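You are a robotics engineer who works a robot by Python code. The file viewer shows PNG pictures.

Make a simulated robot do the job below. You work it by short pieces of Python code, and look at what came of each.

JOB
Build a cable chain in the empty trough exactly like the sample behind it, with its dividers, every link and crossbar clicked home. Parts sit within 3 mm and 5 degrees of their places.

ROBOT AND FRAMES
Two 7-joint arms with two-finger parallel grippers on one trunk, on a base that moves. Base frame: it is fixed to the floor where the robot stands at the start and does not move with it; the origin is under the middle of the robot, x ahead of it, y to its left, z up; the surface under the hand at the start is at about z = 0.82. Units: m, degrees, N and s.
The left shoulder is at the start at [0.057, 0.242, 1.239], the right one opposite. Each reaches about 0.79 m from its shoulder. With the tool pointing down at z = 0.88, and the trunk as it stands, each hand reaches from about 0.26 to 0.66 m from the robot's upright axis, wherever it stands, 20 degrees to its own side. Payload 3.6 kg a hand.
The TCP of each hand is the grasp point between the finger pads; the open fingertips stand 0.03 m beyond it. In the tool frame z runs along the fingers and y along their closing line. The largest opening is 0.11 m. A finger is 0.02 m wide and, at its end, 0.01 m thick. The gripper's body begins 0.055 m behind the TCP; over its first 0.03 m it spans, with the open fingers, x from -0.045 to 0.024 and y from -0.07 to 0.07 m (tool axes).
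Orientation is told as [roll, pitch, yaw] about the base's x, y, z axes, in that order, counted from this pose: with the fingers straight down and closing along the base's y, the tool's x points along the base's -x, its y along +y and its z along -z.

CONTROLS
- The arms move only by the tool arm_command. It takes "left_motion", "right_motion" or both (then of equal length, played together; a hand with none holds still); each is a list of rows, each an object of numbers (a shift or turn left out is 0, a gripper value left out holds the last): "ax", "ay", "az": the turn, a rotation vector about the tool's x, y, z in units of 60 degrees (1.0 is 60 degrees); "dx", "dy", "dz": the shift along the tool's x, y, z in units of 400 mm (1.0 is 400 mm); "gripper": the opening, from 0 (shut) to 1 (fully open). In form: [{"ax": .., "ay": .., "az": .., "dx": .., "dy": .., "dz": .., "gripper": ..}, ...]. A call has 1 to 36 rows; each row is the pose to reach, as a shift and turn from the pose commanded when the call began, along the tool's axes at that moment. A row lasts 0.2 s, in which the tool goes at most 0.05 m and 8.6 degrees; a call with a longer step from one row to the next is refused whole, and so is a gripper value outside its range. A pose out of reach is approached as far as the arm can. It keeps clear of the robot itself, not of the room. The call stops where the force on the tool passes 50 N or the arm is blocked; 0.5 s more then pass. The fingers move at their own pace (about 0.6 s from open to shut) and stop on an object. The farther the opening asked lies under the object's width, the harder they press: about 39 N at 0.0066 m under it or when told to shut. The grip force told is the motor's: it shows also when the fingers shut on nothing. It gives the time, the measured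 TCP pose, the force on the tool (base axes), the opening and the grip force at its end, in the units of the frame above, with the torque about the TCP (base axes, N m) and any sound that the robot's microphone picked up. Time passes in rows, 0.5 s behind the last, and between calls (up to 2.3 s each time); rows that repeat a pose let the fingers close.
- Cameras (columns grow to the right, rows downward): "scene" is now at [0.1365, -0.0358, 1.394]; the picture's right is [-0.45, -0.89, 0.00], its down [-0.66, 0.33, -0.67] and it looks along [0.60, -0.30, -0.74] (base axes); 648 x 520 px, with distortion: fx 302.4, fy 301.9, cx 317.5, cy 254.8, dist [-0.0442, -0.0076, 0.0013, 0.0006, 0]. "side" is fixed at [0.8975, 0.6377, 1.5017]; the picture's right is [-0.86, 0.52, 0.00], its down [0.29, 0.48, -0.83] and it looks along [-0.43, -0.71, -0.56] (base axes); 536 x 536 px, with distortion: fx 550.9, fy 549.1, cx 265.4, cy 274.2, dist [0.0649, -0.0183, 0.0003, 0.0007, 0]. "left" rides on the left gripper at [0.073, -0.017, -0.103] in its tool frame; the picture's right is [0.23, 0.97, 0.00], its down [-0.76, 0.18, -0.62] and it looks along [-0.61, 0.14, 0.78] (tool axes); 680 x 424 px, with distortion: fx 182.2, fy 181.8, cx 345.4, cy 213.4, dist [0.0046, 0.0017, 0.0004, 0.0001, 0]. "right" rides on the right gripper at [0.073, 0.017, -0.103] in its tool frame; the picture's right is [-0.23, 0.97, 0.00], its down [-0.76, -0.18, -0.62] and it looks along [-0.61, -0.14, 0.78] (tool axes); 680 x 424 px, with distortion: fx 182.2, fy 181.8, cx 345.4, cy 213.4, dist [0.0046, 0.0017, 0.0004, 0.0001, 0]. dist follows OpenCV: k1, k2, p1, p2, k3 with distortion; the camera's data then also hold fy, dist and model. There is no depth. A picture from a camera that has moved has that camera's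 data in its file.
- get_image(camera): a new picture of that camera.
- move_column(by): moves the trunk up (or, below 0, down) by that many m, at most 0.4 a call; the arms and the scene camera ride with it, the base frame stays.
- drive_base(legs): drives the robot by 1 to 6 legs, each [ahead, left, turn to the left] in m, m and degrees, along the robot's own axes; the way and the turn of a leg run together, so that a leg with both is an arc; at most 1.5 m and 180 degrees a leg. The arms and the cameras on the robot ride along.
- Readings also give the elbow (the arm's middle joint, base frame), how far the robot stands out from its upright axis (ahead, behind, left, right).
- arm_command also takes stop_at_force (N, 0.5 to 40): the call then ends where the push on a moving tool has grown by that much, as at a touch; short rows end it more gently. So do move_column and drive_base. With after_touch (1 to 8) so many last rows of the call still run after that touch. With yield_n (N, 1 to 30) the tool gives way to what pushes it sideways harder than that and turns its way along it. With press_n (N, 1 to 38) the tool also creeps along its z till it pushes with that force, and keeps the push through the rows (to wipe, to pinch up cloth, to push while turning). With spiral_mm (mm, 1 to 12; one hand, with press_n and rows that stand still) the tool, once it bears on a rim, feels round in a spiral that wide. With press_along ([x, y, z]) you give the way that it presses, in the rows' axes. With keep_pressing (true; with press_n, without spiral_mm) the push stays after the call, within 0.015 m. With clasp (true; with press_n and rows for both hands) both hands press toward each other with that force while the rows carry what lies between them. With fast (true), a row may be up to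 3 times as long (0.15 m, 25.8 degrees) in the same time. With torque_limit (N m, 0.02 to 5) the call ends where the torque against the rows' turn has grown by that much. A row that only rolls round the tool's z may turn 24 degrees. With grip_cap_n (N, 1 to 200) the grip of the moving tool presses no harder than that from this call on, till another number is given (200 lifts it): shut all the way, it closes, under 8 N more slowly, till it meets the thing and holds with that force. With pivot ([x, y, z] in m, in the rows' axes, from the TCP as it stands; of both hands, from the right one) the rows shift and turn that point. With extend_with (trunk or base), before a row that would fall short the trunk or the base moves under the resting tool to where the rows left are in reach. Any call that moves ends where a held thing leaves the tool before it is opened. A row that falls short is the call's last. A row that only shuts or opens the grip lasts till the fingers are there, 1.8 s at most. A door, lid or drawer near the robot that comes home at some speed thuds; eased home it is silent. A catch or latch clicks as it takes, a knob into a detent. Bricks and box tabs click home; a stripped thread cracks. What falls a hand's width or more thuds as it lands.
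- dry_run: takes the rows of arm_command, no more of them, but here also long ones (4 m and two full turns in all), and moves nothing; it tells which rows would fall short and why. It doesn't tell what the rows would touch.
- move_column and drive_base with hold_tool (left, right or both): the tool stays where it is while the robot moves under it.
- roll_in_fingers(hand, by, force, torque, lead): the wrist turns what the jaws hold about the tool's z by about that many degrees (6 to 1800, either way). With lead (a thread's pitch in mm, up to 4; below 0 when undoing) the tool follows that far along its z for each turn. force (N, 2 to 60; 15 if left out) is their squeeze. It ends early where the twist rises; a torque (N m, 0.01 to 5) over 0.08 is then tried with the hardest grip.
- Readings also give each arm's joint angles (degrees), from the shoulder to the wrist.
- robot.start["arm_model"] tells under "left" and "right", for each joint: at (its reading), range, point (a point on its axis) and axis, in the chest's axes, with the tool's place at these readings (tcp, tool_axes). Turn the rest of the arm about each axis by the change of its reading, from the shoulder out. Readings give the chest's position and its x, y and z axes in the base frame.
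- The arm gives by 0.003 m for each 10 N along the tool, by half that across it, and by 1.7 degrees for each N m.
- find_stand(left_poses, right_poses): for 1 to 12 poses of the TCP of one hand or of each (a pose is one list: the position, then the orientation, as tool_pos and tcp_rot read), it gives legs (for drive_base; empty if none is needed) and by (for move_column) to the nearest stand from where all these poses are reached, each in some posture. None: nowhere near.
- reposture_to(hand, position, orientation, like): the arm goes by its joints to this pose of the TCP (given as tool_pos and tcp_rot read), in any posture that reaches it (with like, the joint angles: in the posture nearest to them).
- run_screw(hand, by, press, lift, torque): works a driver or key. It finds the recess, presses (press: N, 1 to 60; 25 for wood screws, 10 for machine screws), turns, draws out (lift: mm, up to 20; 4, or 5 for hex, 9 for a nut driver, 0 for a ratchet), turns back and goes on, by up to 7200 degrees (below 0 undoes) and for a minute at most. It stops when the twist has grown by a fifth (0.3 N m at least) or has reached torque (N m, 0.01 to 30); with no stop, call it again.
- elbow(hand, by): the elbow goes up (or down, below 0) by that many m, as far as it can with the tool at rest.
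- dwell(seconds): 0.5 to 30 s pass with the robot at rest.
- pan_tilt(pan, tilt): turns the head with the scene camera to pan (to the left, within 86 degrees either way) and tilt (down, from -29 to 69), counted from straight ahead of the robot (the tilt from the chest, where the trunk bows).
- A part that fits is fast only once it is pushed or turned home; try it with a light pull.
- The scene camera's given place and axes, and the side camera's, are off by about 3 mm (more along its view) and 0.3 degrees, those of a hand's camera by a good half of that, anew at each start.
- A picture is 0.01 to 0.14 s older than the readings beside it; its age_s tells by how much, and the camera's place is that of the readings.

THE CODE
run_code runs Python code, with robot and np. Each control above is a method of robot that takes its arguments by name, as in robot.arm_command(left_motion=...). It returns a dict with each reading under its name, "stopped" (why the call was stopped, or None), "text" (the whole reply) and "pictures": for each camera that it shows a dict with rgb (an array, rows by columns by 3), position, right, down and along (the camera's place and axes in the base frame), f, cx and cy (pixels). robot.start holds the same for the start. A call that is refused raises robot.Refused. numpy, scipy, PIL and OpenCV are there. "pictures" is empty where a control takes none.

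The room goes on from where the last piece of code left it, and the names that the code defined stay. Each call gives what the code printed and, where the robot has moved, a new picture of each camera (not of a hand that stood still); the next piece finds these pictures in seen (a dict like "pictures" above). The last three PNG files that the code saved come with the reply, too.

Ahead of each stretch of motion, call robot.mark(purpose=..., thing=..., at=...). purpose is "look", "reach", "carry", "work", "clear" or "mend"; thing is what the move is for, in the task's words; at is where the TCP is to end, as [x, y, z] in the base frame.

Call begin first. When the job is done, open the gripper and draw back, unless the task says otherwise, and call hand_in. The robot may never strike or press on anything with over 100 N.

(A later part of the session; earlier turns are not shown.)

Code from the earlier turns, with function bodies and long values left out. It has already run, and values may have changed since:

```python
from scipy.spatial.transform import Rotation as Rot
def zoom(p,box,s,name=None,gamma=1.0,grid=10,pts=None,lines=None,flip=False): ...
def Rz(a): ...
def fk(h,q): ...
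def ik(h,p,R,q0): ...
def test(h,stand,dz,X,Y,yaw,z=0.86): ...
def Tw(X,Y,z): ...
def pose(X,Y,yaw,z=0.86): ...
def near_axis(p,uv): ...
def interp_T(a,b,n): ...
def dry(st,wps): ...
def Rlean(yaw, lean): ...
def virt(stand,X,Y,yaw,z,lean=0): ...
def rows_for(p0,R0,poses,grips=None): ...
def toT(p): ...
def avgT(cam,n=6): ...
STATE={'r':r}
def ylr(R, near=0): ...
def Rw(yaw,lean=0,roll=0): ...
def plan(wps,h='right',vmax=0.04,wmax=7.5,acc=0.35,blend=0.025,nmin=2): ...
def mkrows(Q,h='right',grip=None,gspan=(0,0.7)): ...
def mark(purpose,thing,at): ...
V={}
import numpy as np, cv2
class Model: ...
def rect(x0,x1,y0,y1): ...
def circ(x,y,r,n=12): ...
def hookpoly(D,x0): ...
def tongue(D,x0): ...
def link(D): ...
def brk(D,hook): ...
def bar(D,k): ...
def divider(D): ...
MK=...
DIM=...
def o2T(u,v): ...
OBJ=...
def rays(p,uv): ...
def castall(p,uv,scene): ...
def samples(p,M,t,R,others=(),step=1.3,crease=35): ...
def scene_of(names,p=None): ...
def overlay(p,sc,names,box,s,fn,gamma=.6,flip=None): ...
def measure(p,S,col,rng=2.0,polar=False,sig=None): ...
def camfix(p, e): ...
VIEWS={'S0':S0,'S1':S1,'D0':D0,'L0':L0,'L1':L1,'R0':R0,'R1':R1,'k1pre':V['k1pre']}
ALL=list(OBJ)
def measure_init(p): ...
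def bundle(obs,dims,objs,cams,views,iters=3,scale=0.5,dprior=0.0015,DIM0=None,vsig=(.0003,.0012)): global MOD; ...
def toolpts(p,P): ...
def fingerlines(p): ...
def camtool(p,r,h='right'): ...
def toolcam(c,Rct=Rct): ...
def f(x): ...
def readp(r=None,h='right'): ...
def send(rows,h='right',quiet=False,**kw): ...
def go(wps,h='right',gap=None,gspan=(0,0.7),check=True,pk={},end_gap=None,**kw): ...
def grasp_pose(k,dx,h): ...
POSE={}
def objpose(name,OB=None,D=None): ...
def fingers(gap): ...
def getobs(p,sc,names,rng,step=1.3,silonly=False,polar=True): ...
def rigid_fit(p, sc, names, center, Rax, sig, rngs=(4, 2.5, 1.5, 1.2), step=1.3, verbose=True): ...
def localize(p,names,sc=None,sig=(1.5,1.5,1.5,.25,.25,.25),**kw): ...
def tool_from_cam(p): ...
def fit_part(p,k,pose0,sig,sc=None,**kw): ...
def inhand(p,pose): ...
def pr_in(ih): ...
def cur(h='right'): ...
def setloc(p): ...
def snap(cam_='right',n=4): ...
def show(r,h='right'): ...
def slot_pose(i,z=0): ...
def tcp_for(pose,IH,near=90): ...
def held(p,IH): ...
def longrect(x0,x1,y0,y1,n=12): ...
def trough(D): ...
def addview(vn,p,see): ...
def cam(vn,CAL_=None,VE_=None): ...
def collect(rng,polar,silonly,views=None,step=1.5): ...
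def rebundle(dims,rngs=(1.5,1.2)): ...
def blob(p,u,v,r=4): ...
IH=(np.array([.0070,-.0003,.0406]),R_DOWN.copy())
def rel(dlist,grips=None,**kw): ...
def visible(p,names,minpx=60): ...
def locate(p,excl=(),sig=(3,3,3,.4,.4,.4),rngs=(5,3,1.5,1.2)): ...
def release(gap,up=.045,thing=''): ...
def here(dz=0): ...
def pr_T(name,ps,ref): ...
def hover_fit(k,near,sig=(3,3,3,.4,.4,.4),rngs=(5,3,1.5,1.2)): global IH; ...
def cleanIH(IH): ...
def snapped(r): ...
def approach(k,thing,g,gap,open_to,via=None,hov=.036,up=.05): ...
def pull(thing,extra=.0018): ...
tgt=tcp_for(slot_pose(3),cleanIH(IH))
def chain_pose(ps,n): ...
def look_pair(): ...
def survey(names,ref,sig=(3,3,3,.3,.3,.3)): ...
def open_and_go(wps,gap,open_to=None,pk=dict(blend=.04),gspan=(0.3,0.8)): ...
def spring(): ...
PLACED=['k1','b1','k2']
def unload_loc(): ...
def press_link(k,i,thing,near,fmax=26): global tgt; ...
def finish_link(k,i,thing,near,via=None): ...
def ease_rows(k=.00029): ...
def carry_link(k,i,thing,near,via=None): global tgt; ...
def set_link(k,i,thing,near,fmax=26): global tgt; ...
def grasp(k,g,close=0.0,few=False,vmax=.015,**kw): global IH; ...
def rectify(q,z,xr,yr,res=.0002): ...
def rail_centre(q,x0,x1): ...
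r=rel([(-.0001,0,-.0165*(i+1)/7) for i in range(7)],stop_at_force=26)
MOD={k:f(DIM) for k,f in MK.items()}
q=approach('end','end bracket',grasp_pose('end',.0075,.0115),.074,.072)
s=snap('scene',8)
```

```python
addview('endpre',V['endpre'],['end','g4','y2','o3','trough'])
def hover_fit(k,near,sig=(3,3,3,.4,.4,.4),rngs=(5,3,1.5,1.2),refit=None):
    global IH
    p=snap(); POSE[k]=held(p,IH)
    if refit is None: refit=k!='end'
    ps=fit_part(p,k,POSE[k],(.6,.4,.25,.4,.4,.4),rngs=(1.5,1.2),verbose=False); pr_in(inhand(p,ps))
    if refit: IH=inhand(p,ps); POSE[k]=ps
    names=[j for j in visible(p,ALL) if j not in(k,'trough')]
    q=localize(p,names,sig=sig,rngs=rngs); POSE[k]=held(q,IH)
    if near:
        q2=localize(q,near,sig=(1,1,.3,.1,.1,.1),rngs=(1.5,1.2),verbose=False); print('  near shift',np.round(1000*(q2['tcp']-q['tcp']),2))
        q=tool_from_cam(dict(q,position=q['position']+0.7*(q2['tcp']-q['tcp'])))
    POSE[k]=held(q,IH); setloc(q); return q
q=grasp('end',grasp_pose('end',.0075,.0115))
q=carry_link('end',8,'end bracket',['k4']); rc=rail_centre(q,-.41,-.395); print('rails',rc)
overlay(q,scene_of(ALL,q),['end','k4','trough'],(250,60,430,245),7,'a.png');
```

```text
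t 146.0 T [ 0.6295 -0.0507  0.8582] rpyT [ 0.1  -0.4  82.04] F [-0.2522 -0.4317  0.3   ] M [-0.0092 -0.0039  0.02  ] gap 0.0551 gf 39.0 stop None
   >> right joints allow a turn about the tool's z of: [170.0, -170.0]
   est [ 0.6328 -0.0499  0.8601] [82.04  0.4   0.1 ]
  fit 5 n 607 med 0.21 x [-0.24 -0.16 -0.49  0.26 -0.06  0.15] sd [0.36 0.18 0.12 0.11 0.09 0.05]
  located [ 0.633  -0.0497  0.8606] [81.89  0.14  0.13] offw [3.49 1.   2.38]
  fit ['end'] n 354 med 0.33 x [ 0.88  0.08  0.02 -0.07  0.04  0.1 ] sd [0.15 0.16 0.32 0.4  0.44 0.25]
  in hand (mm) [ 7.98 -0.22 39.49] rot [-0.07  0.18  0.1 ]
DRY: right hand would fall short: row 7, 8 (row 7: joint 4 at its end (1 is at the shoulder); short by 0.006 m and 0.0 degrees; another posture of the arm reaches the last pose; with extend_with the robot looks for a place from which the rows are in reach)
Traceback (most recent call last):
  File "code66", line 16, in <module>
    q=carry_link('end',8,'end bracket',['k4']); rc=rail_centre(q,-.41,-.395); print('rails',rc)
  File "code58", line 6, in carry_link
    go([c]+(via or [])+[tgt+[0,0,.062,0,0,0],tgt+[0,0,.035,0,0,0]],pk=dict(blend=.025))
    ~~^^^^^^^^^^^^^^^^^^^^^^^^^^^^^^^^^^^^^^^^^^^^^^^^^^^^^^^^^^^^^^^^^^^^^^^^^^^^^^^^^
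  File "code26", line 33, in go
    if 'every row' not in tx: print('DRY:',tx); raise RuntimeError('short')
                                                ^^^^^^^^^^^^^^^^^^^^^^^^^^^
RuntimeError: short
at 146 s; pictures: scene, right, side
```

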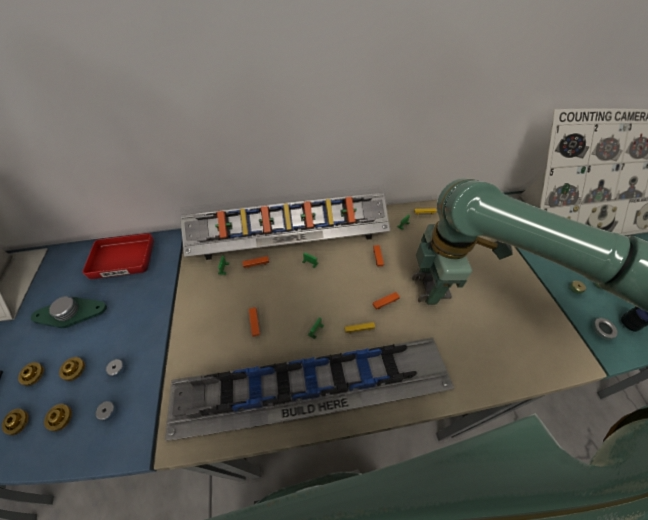

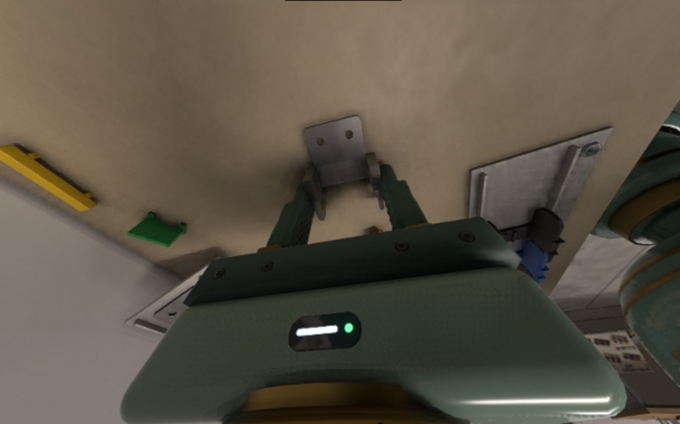

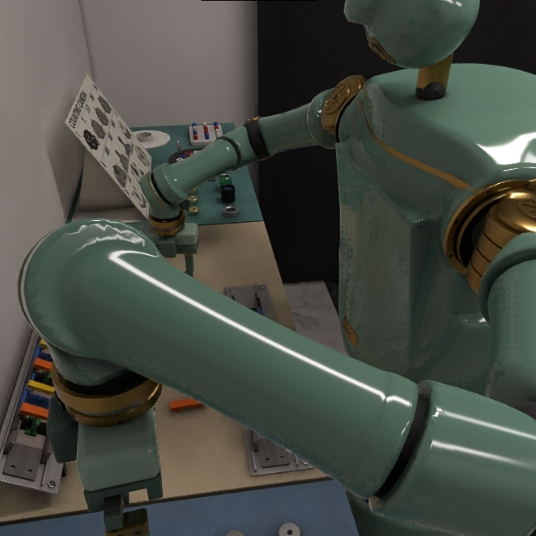

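```python
tgt=tcp_for(slot_pose(8),cleanIH(IH)); mark('carry','end bracket',tgt)
go([here(.045),tgt+[.02,-.015,.043,0,0,0],tgt+[0,0,.035,0,0,0]],pk=dict(blend=.025))
print(STATE['r']['right_joint angles'])
q=hover_fit('end',['k4'],sig=(4,4,4,.4,.4,.4),rngs=(7,4,2.5,1.5,1.2)); pr_T('end',POSE['end'],slot_pose(8))
rc=rail_centre(q,-.41,-.395); print('rails',rc)
overlay(q,scene_of(ALL,q),['end','k4','trough'],(250,60,430,245),7,'a.png');
```

```text
t 148.0 T [0.4899 0.0318 0.8957] rpyT [-0.3  -0.2  90.24] F [-0.2717  0.6451 -0.8   ] M [-0.0053 -0.0131  0.01  ] gap 0.0551 gf 39.2 stop None
   >> right joints allow a turn about the tool's z of: [140.0, -220.0]
   est [0.4933 0.0328 0.8981] [90.24  0.2  -0.3 ]
[46.3, 60.8, -61.0, 145.2, 102.7, -121.0, 32.4]
  in hand (mm) [ 7.98 -0.29 39.61] rot [-0.09  0.38  0.06]
  fit 6 n 693 med 0.21 x [ 0.07 -1.4  -0.46  0.09  0.04  0.19] sd [0.17 0.53 0.46 0.3  0.12 0.09]
  near shift [ 0.   -0.01  0.01]
  located [0.4933 0.0342 0.8985] [90.05  0.11 -0.34] offw [3.43 2.4  2.85]
   end off (mm, own axes) [-1.62  0.85 34.32] rot [-0.41  0.08 -0.03]
rails [-28.4   29.7    0.65]
at 148 s; pictures: scene, right, side, a.png
```

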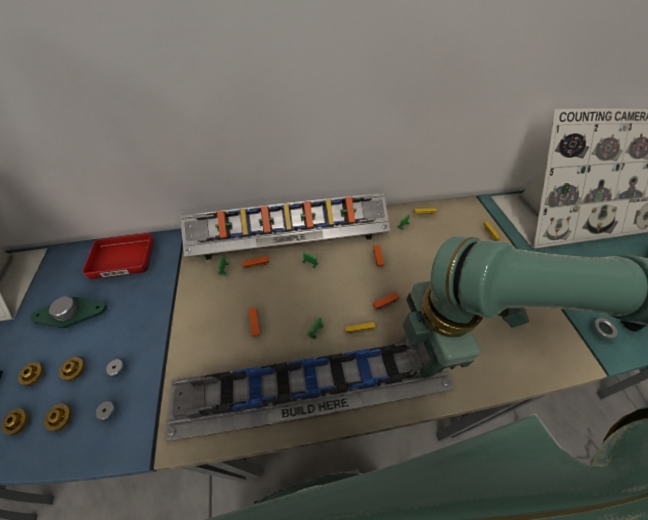

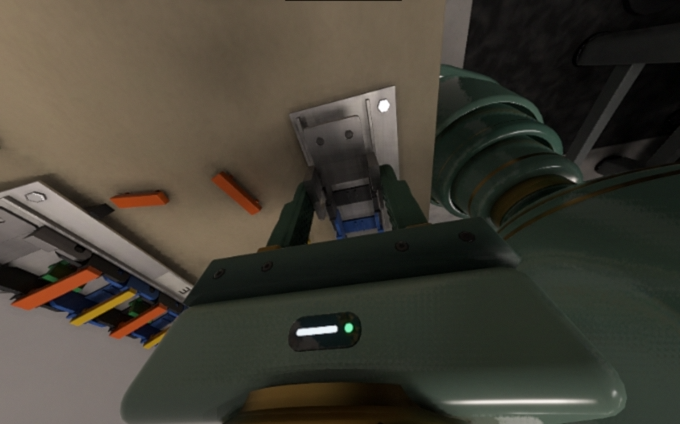

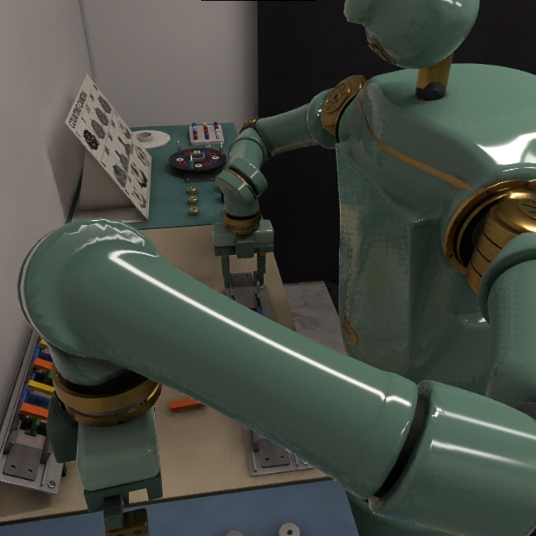

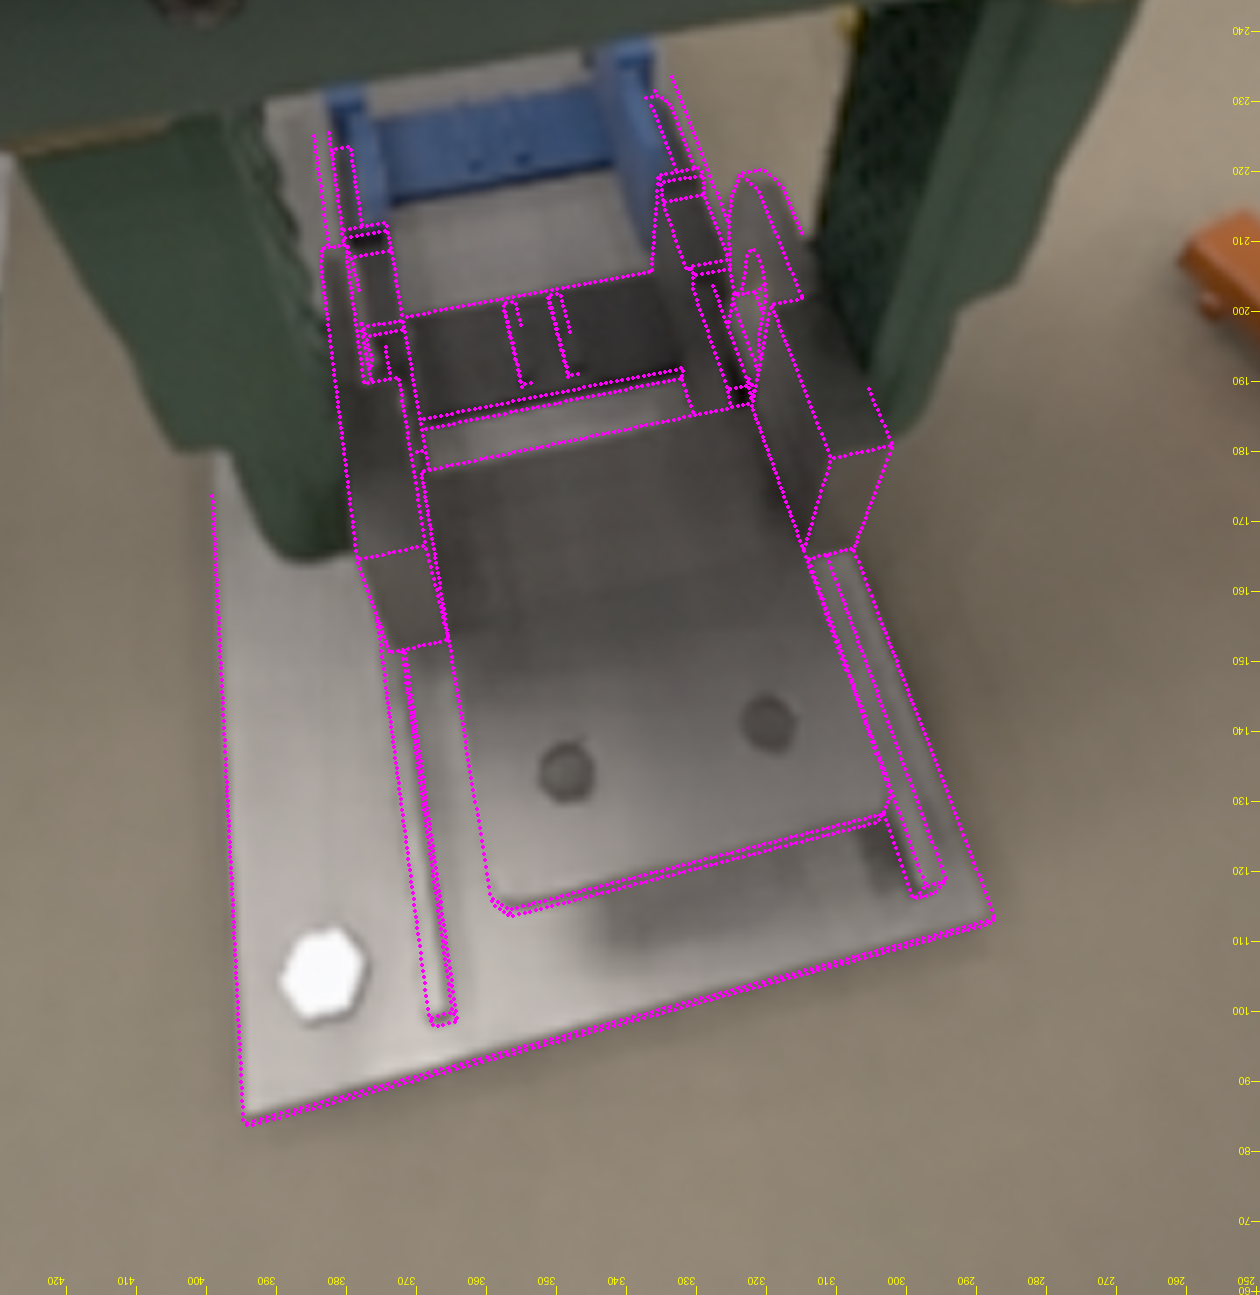

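```python
tgt=tcp_for(slot_pose(8),cleanIH(IH))+[-.00035,0,0,0,0,0]; mark('carry','end bracket',tgt)
r=go([tgt+[0,0,.0285,0,0,0],tgt+[0,0,.011,0,0,0]],pk=dict(vmax=.004,blend=.002,acc=.6),stop_at_force=5)
q=hover_fit('end',['k4'],sig=(2,2,2,.3,.3,.3),rngs=(3,1.5,1.2)); pr_T('end',POSE['end'],slot_pose(8)); rc=rail_centre(q,-.41,-.395); print('rails',rc)
e=slot_pose(8)[1].T@(POSE['end'][0]-slot_pose(8)[0])
assert e[2]<.0175 and abs(e[0])<.0028 and abs(e[1]*1000-rc[2])<1.2
tgt=tcp_for(slot_pose(8),cleanIH(IH))+[-rc[2]/1000,0,0,0,0,0]; mark('work','end bracket',tgt); z=cur()[0][2]-tgt[2]; unload_loc()
r=go([tgt+[0,0,z-.002,0,0,0],tgt+[0,0,-.008,0,0,0]],pk=dict(vmax=.0025,blend=.001,acc=.8),stop_at_force=26)
q=hover_fit('end',['k4'],sig=(2,2,3,.3,.3,.3),rngs=(4,2,1.2)); pr_T('end',POSE['end'],slot_pose(8)); print('rails',rail_centre(q,-.41,-.395))
if snapped(r)==['heard: snap']: POSE['end']=slot_pose(8); PLACED.append('end')
zoom(q,(270,90,420,240),6,'b.png',.55,flip=True);
```

```text
t 149.8 T [0.4904 0.0354 0.8734] rpyT [-0.2   0.   90.54] F [ 0.9556 -0.4656  0.3   ] M [ 0.0102 -0.05   -0.05  ] gap 0.0551 gf 38.6 stop None
   >> right joints allow a turn about the tool's z of: [140.0, -200.0]
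   est [0.4938 0.0378 0.8762] [90.54 -0.   -0.2 ]
  in hand (mm) [ 7.57 -0.35 39.49] rot [-0.28  0.27 -0.05]
  fit 5 n 780 med 0.2 x [-0.24  0.8   0.51  0.11 -0.05  0.19] sd [0.12 0.33 0.34 0.21 0.09 0.07]
  near shift [ 0.03 -0.01  0.1 ]
  located [0.4941 0.037  0.8758] [90.35 -0.11 -0.15] offw [3.68 1.59 2.41]
   end off (mm, own axes) [ 1.02  0.13 11.61] rot [-0.22  0.29  0.27]
rails [-28.7  29.1   0.2]
t 152.0 T [0.491  0.0344 0.8616] rpyT [ 0.   -0.4  90.54] F [-1.7314 -3.8759 22.1   ] M [ 0.1101 -0.0296 -0.08  ] gap 0.0551 gf 38.8 stop None
   >> right joints allow a turn about the tool's z of: [140.0, -200.0] | heard: snap
   est [0.4947 0.036  0.864 ] [90.54  0.4   0.  ]
  in hand (mm) [ 7.77 -0.25 39.52] rot [-0.12  0.2   0.  ]
  fit 5 n 734 med 0.19 x [ 0.4   0.19  0.02  0.01 -0.05  0.22] sd [0.1  0.3  0.31 0.23 0.09 0.07]
  near shift [ 0.02 -0.06  0.1 ]
  located [0.4943 0.0358 0.8641] [90.32  0.39  0.06] offw [3.3  1.36 2.47]
   end off (mm, own axes) [ 0.11  0.02 -0.2 ] rot [-0.01 -0.21  0.25]
rails [-28.6  29.    0.2]
at 152 s; pictures: scene, right, side, b.png
```

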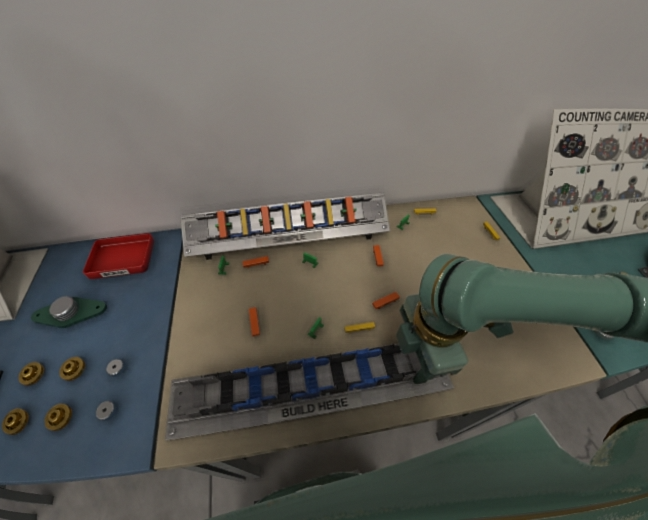

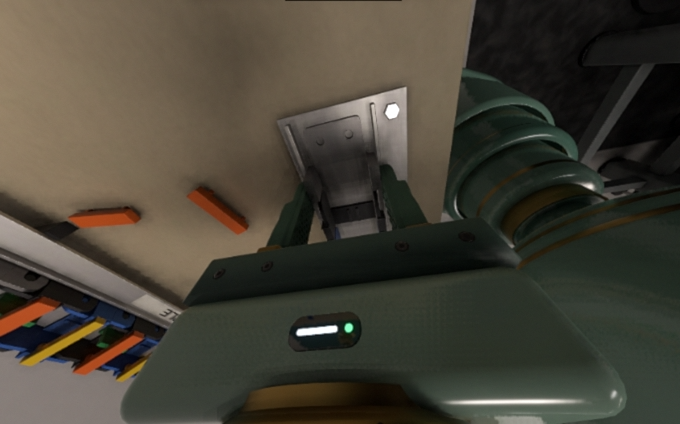

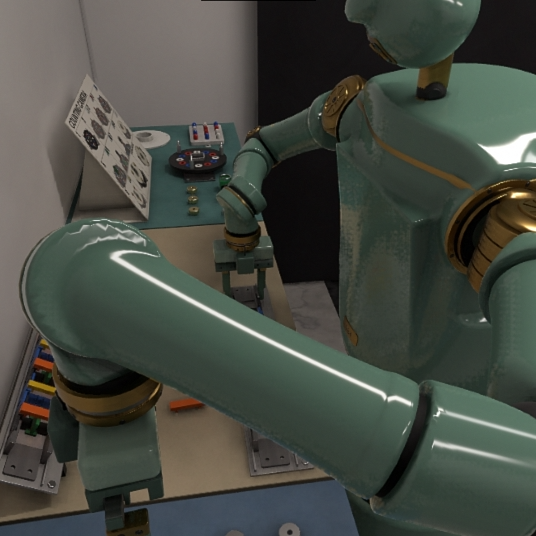

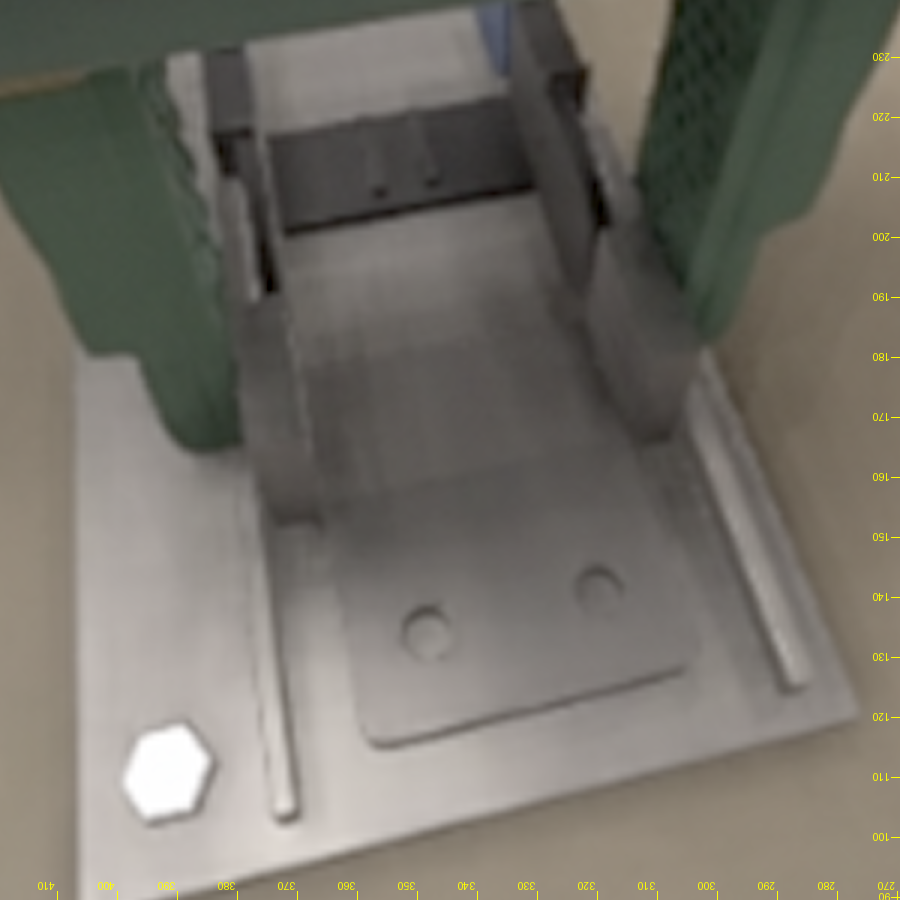

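```python
BARZ=DIM['Hs']-DIM['b0']
def sample_scene(t,R):
    sc={}
    for i in range(1,8):
        o=t+R@np.array([-DIM['P']*i,0,0]); c='k' if i%2 else 'b'
        sc[c+'S%d'%i]=(MOD['link'],o,R); sc[('o' if i%2 else 'y')+'S%d'%i]=(MOD['obar' if i%2 else 'ybar'],o+R@np.array([0,0,BARZ]),R)
        if i%2: sc['gS%d'%i]=(MOD['div'],o,R)
    sc['fS']=(MOD['fix'],t,R); sc['eS']=(MOD['end'],t+R@np.array([-DIM['P']*8,0,0]),R); return sc
Rs=Rot.from_euler('y',-35.5,degrees=True).as_matrix()@Rz(90.1); ts=np.array([.8150,.396,.8975])-Rs[:,2]*.0315
ims=[]
for vn,box in(('L1',(0,105,225,200)),('b1pre',(0,20,215,300)),('k1g',(520,225,680,345))):
    p=cam(vn); sc=sample_scene(ts,Rs)
    if p['cam']=='right': sc['fing']=(fingers(p['gap']),p['tcp'],p['Rt'])
    R,t=rigid_fit(p,sc,[k for k in sc if k[0] in'oy'],ts+Rs@np.array([-.18,0,.02]),Rs,(3,3,3,2,.5,.5),rngs=(5,3,2,1.2))
    ts2,Rs2=R@ts+t,R@Rs; sc2=sample_scene(ts2,Rs2)
    if 'fing' in sc: sc2['fing']=sc['fing']
    if vn=='L1': ts,Rs=ts2,Rs2; print(ts,Rot.from_matrix(Rs).as_euler('zyx',degrees=True))
    for k in sc2:
        if k[0]=='g':
            try: rigid_fit(p,sc2,[k],sc2[k][1],Rs2,(2,2,.3,.3,.3,.3),rngs=(2.5,1.5))
            except Exception as e: print(k,'not seen')
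    overlay(p,sc2,[k for k in sc2 if k[0] in 'goy'],box,min(1500/(box[2]-box[0]),1300/(box[3]-box[1])),'abc'[len(ims)]+'.png'); ims.append(1)
```

```text
fit 7 n 510 med 0.2 x [ 0.73 -0.8   2.84  0.62  0.05  0.13] sd [1.23 0.16 1.21 0.35 0.21 0.12]
[0.8319 0.3967 0.8741] [ 90.1854 -34.8759  -0.069 ]
  fit ['gS1'] n 52 med 0.12 x [ 0.77  0.04 -0.01  0.    0.01 -0.  ] sd [0.47 0.42 0.3  0.3  0.3  0.3 ]
  fit ['gS3'] n 54 med 0.26 x [ 1.54  0.02 -0.03 -0.01  0.01 -0.01] sd [0.55 0.41 0.3  0.3  0.3  0.3 ]
  fit ['gS5'] n 53 med 0.22 x [ 1.01  0.12 -0.03 -0.01 -0.01  0.  ] sd [0.51 0.37 0.3  0.3  0.29 0.29]
gS7 not seen
  fit 7 n 879 med 0.29 x [-0.7   0.09 -0.19 -0.08  0.05 -0.15] sd [0.05 0.1  0.12 0.3  0.15 0.09]
gS1 not seen
  fit ['gS3'] n 105 med 0.26 x [-0.72  0.32 -0.01  0.02 -0.03 -0.  ] sd [0.29 0.23 0.3  0.29 0.3  0.3 ]
  fit ['gS5'] n 236 med 0.27 x [-0.07  0.73 -0.22 -0.11 -0.24 -0.08] sd [0.08 0.14 0.28 0.23 0.23 0.21]
gS7 not seen
  fit 7 n 240 med 0.18 x [-0.38  0.06 -0.2   0.05 -0.42  0.07] sd [0.91 0.35 0.91 0.2  0.24 0.2 ]
  fit ['gS1'] n 30 med 0.68 x [ 0.08 -0.25  0.   -0.    0.   -0.  ] sd [1.79 0.72 0.3  0.3  0.3  0.3 ]
gS3 not seen
gS5 not seen
gS7 not seen
at 152 s; pictures: a.png, b.png, c.png
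```

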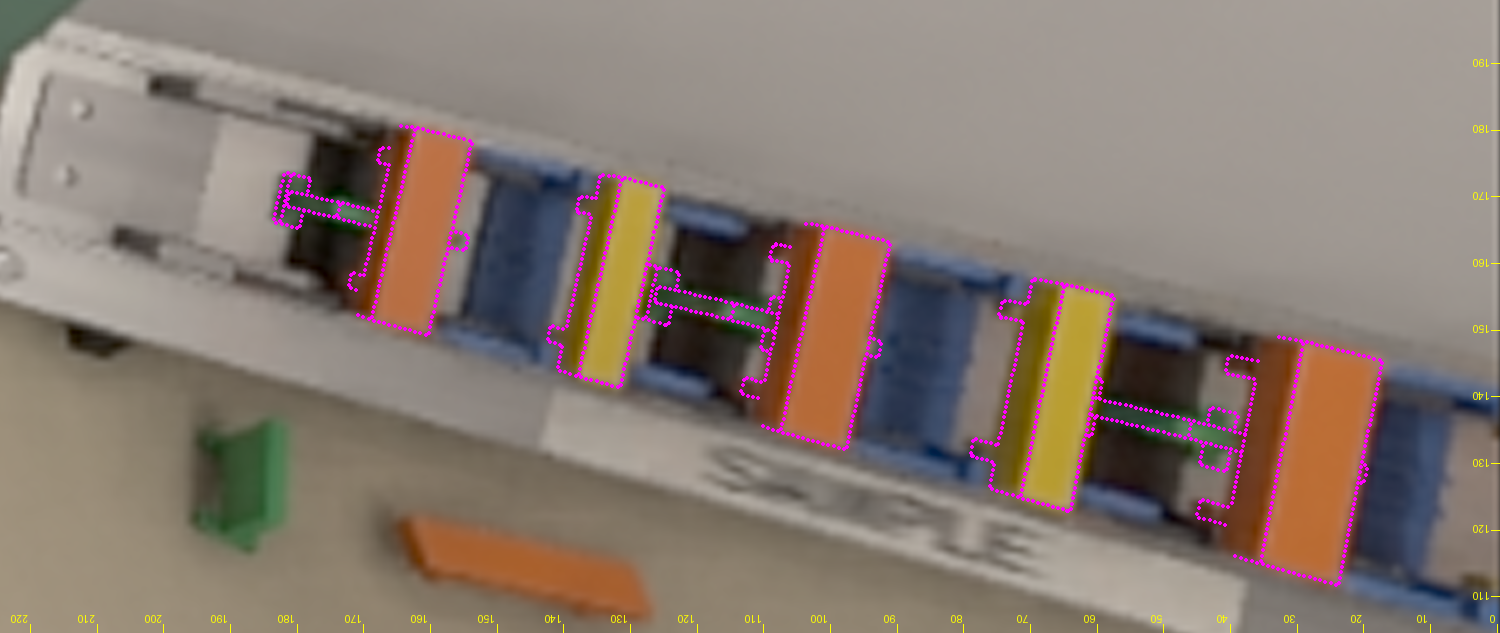

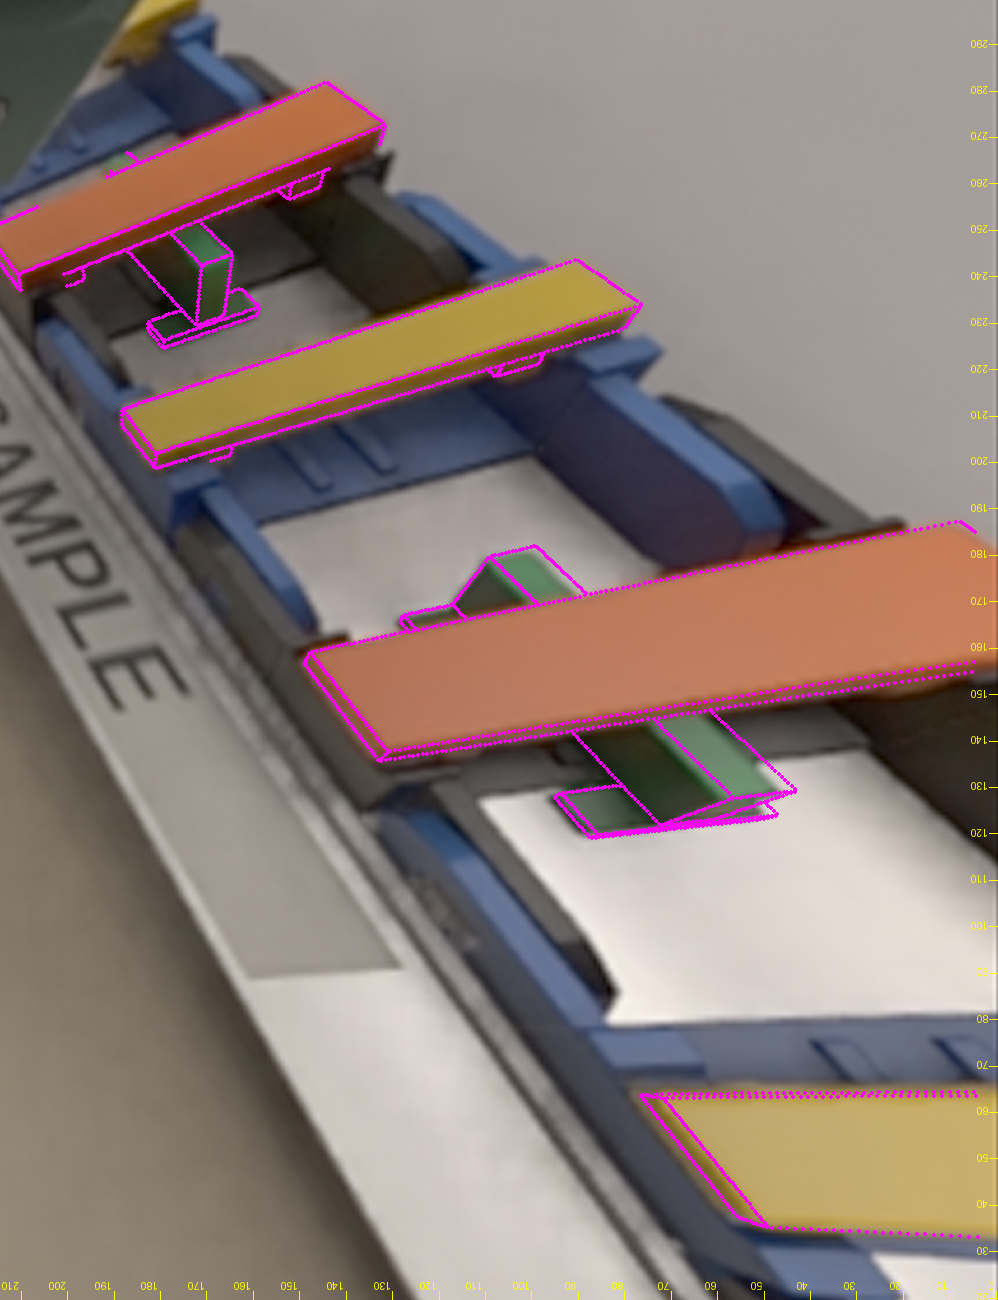

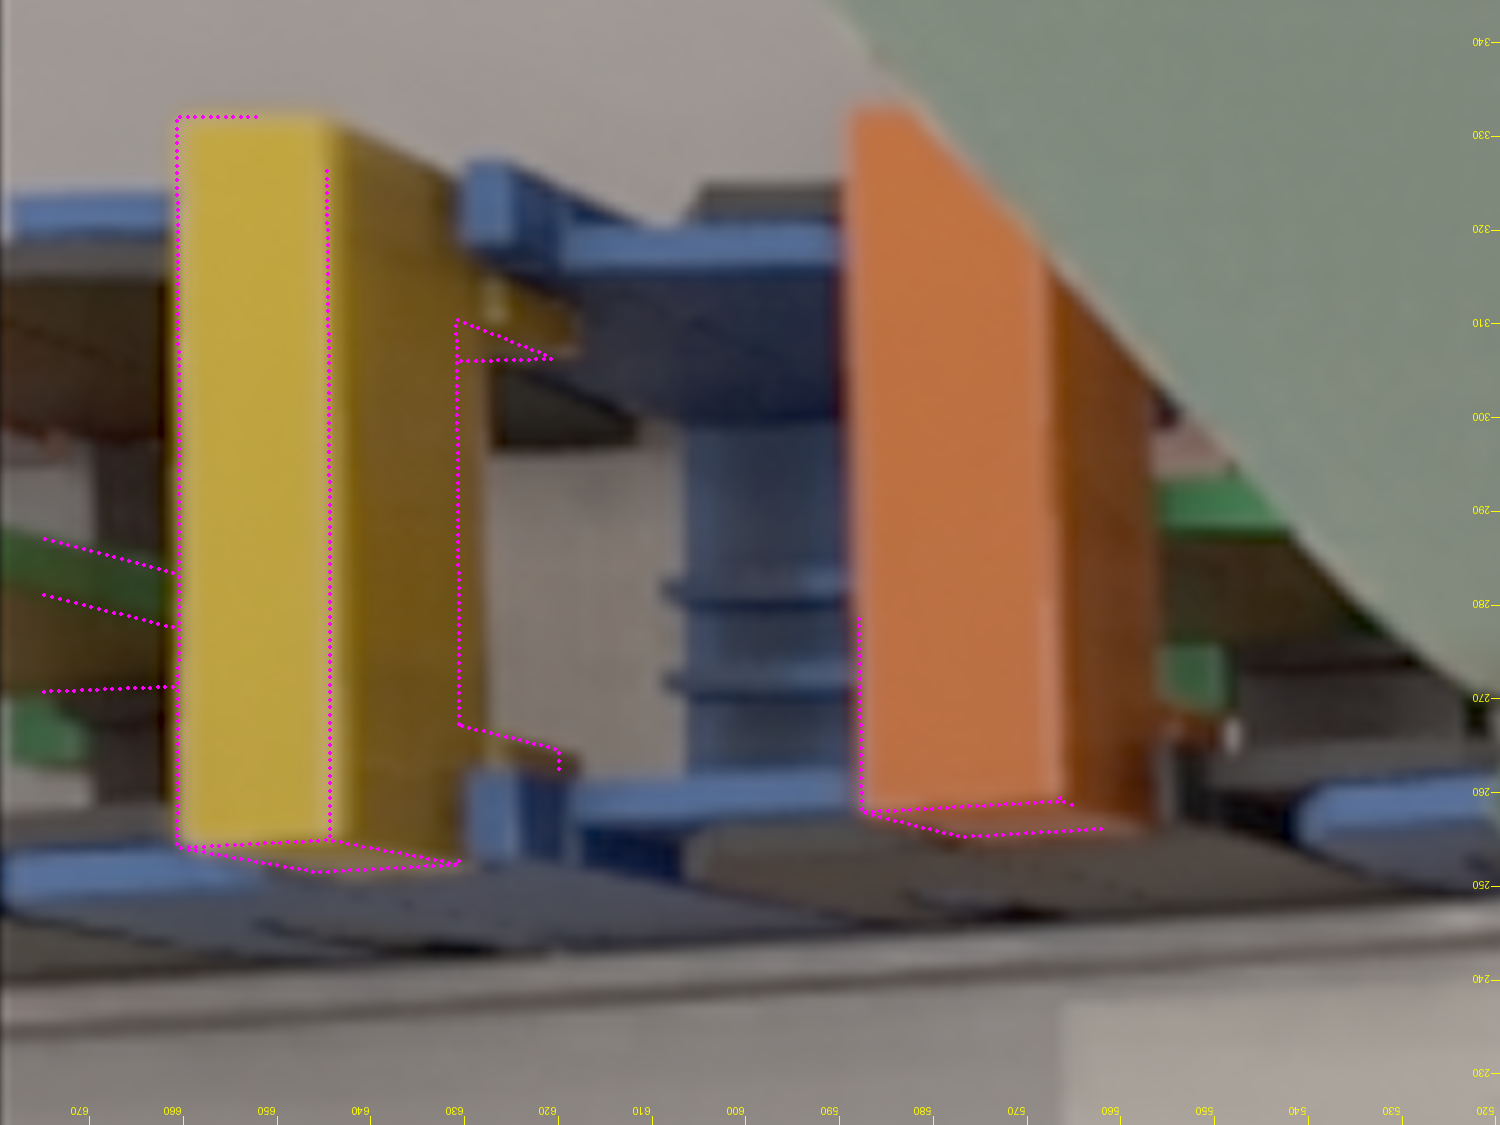

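```python
OBJ['g4'][3]+=180; OBJ['g3'][3]+=180
for vn in VIEWS: pass
g=grasp_pose('g4',0,.012); print(g)
q=approach('g4','divider',g,.024,.072,hov=.030,up=.038,via=[(.53,.02,.912,93)])
print(STATE['r']['right_joint angles'])
overlay(q,scene_of(ALL,q),ALL,(200,60,480,260),5,'a.png');
```

```text
[  0.8229  -0.0681   0.863  126.4456]
t 156.8 T [ 0.8203 -0.0697  0.891 ] rpyT [  0.4    0.   126.44] F [ 0.7858 -0.3201 -0.6   ] M [ 0.0015  0.0223 -0.01  ] gap 0.0239 gf 0.1 stop None
   >> right joints allow a turn about the tool's z of: [240.0, -100.0]
   est [ 0.8236 -0.0683  0.8935] [126.44  -0.     0.4 ]
  fit ['g4', 'o4', 'y2'] n 340 med 0.22 x [-0.44  1.11  0.88  0.04 -0.01  0.  ] sd [0.39 0.42 0.38 0.34 0.36 0.11]
   g4 off (mm, own axes) [0.   0.13 0.  ] rot [ 0.   -0.   -0.43]
  located [ 0.824  -0.0694  0.8926] [126.44  -0.02   0.43] offw [3.74 0.25 1.59]
  to go [-0.0011  0.0013 -0.0295  0.0085  0.0238 -0.4276]
[66.9, 31.9, -42.2, 56.0, 92.2, -119.9, -70.0]
at 157 s; pictures: scene, right, side, a.png
```

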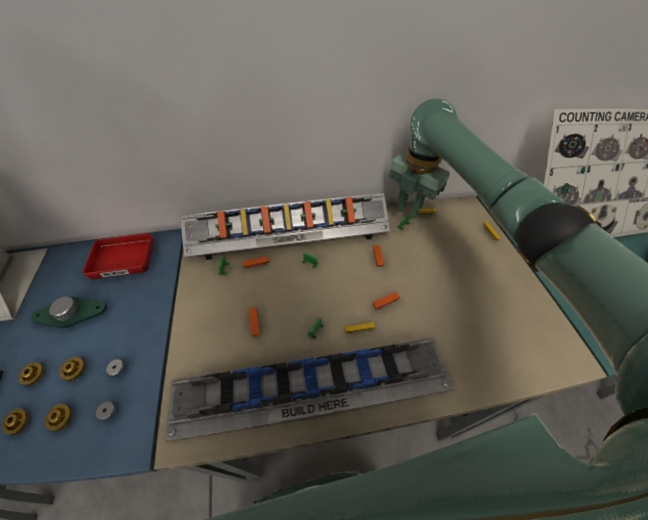

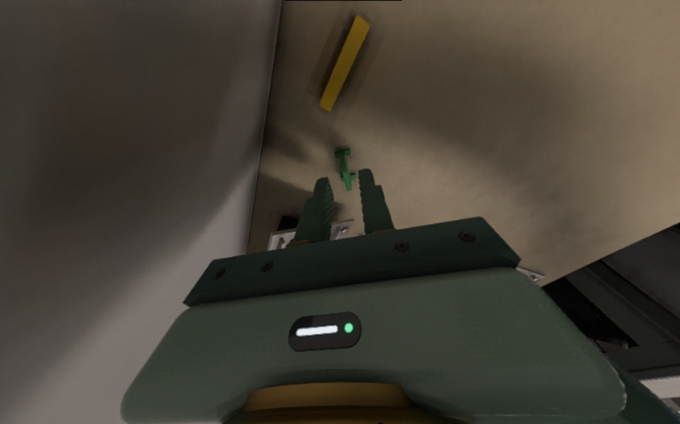

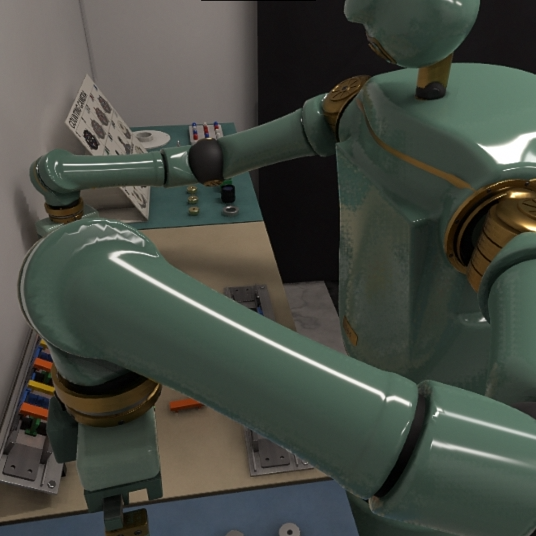

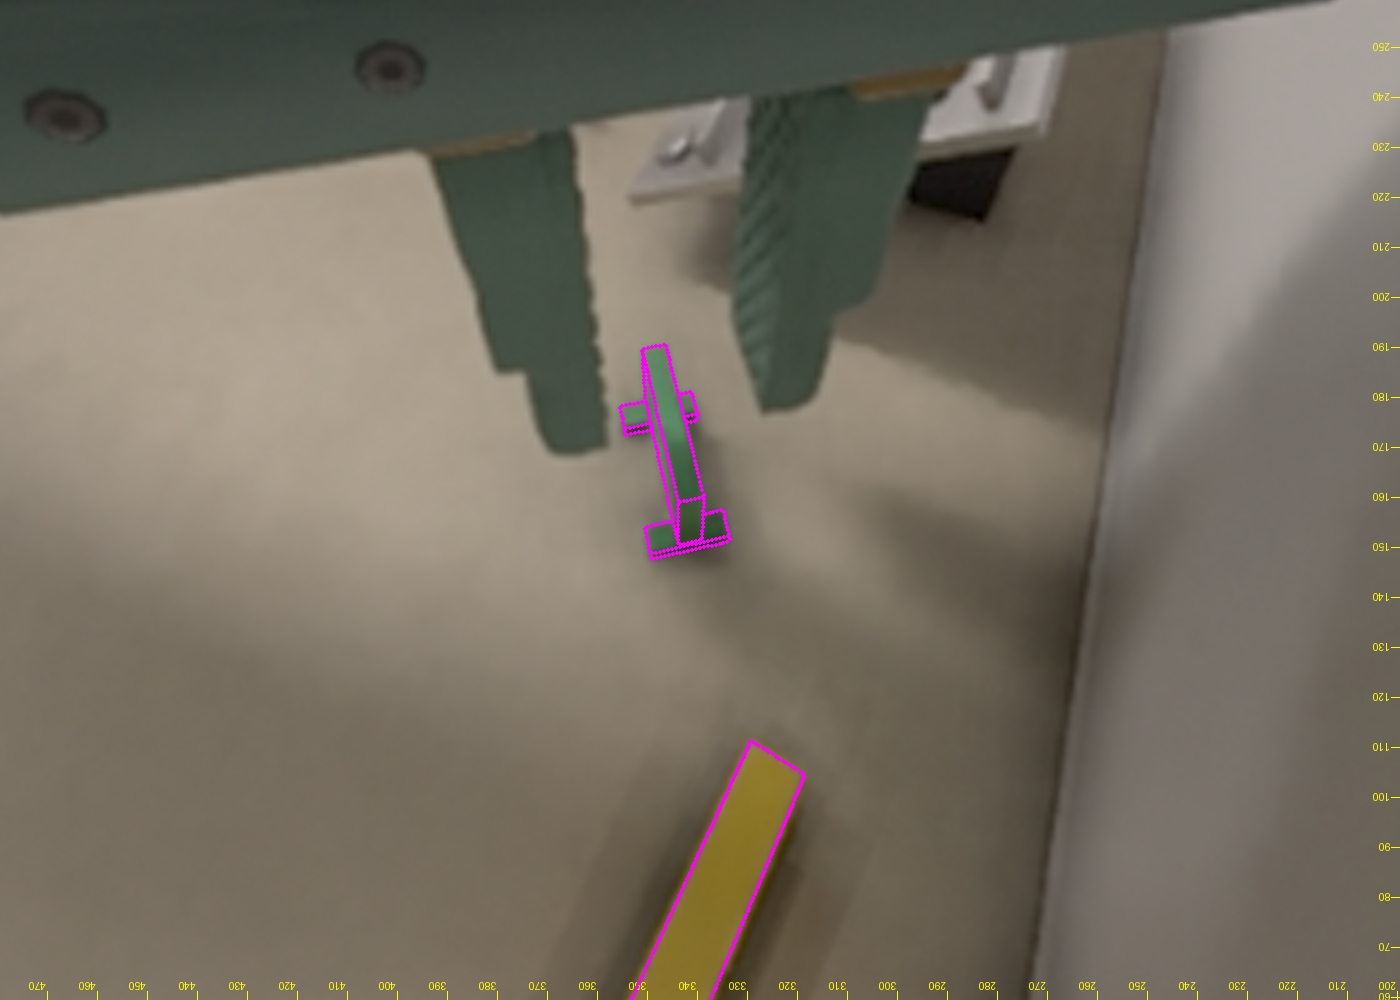

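```python
q=grasp('g4',grasp_pose('g4',0,.012),vmax=.008)
overlay(q,scene_of(ALL,q),ALL,(300,135,400,235),12,'a.png'); zoom(q,(300,135,400,235),12,'b.png',.55,flip=True);
```

```text
t 158.8 T [ 0.8186 -0.0683  0.8629] rpyT [ -0.2    0.1  126.04] F [ 0.3008 -0.1989  0.    ] M [-0.0078  0.0184  0.01  ] gap 0.0038 gf 39.4 stop None
   >> right joints allow a turn about the tool's z of: [250.0, -90.0]
   est [ 0.8223 -0.0681  0.8645] [126.04  -0.1   -0.2 ]
  fit ['y2'] n 193 med 0.15 x [-0.48 -1.5   1.3  -0.07 -0.01 -0.26] sd [0.27 0.36 1.18 0.29 0.3  0.16]
  located [ 0.8228 -0.0666  0.8632] [126.3   -0.04  -0.23] offw [4.21 1.75 0.29]
  fit ['g4'] n 90 med 0.21 x [-0.01  0.08 -0.01 -0.01 -0.01 -0.01] sd [0.32 0.24 0.4  0.47 0.49 0.49]
  in hand (mm) [ 1.3  -0.22 42.15] rot [-0.01 -0.05 -0.01]
at 159 s; pictures: scene, right, side, a.png, b.png
```

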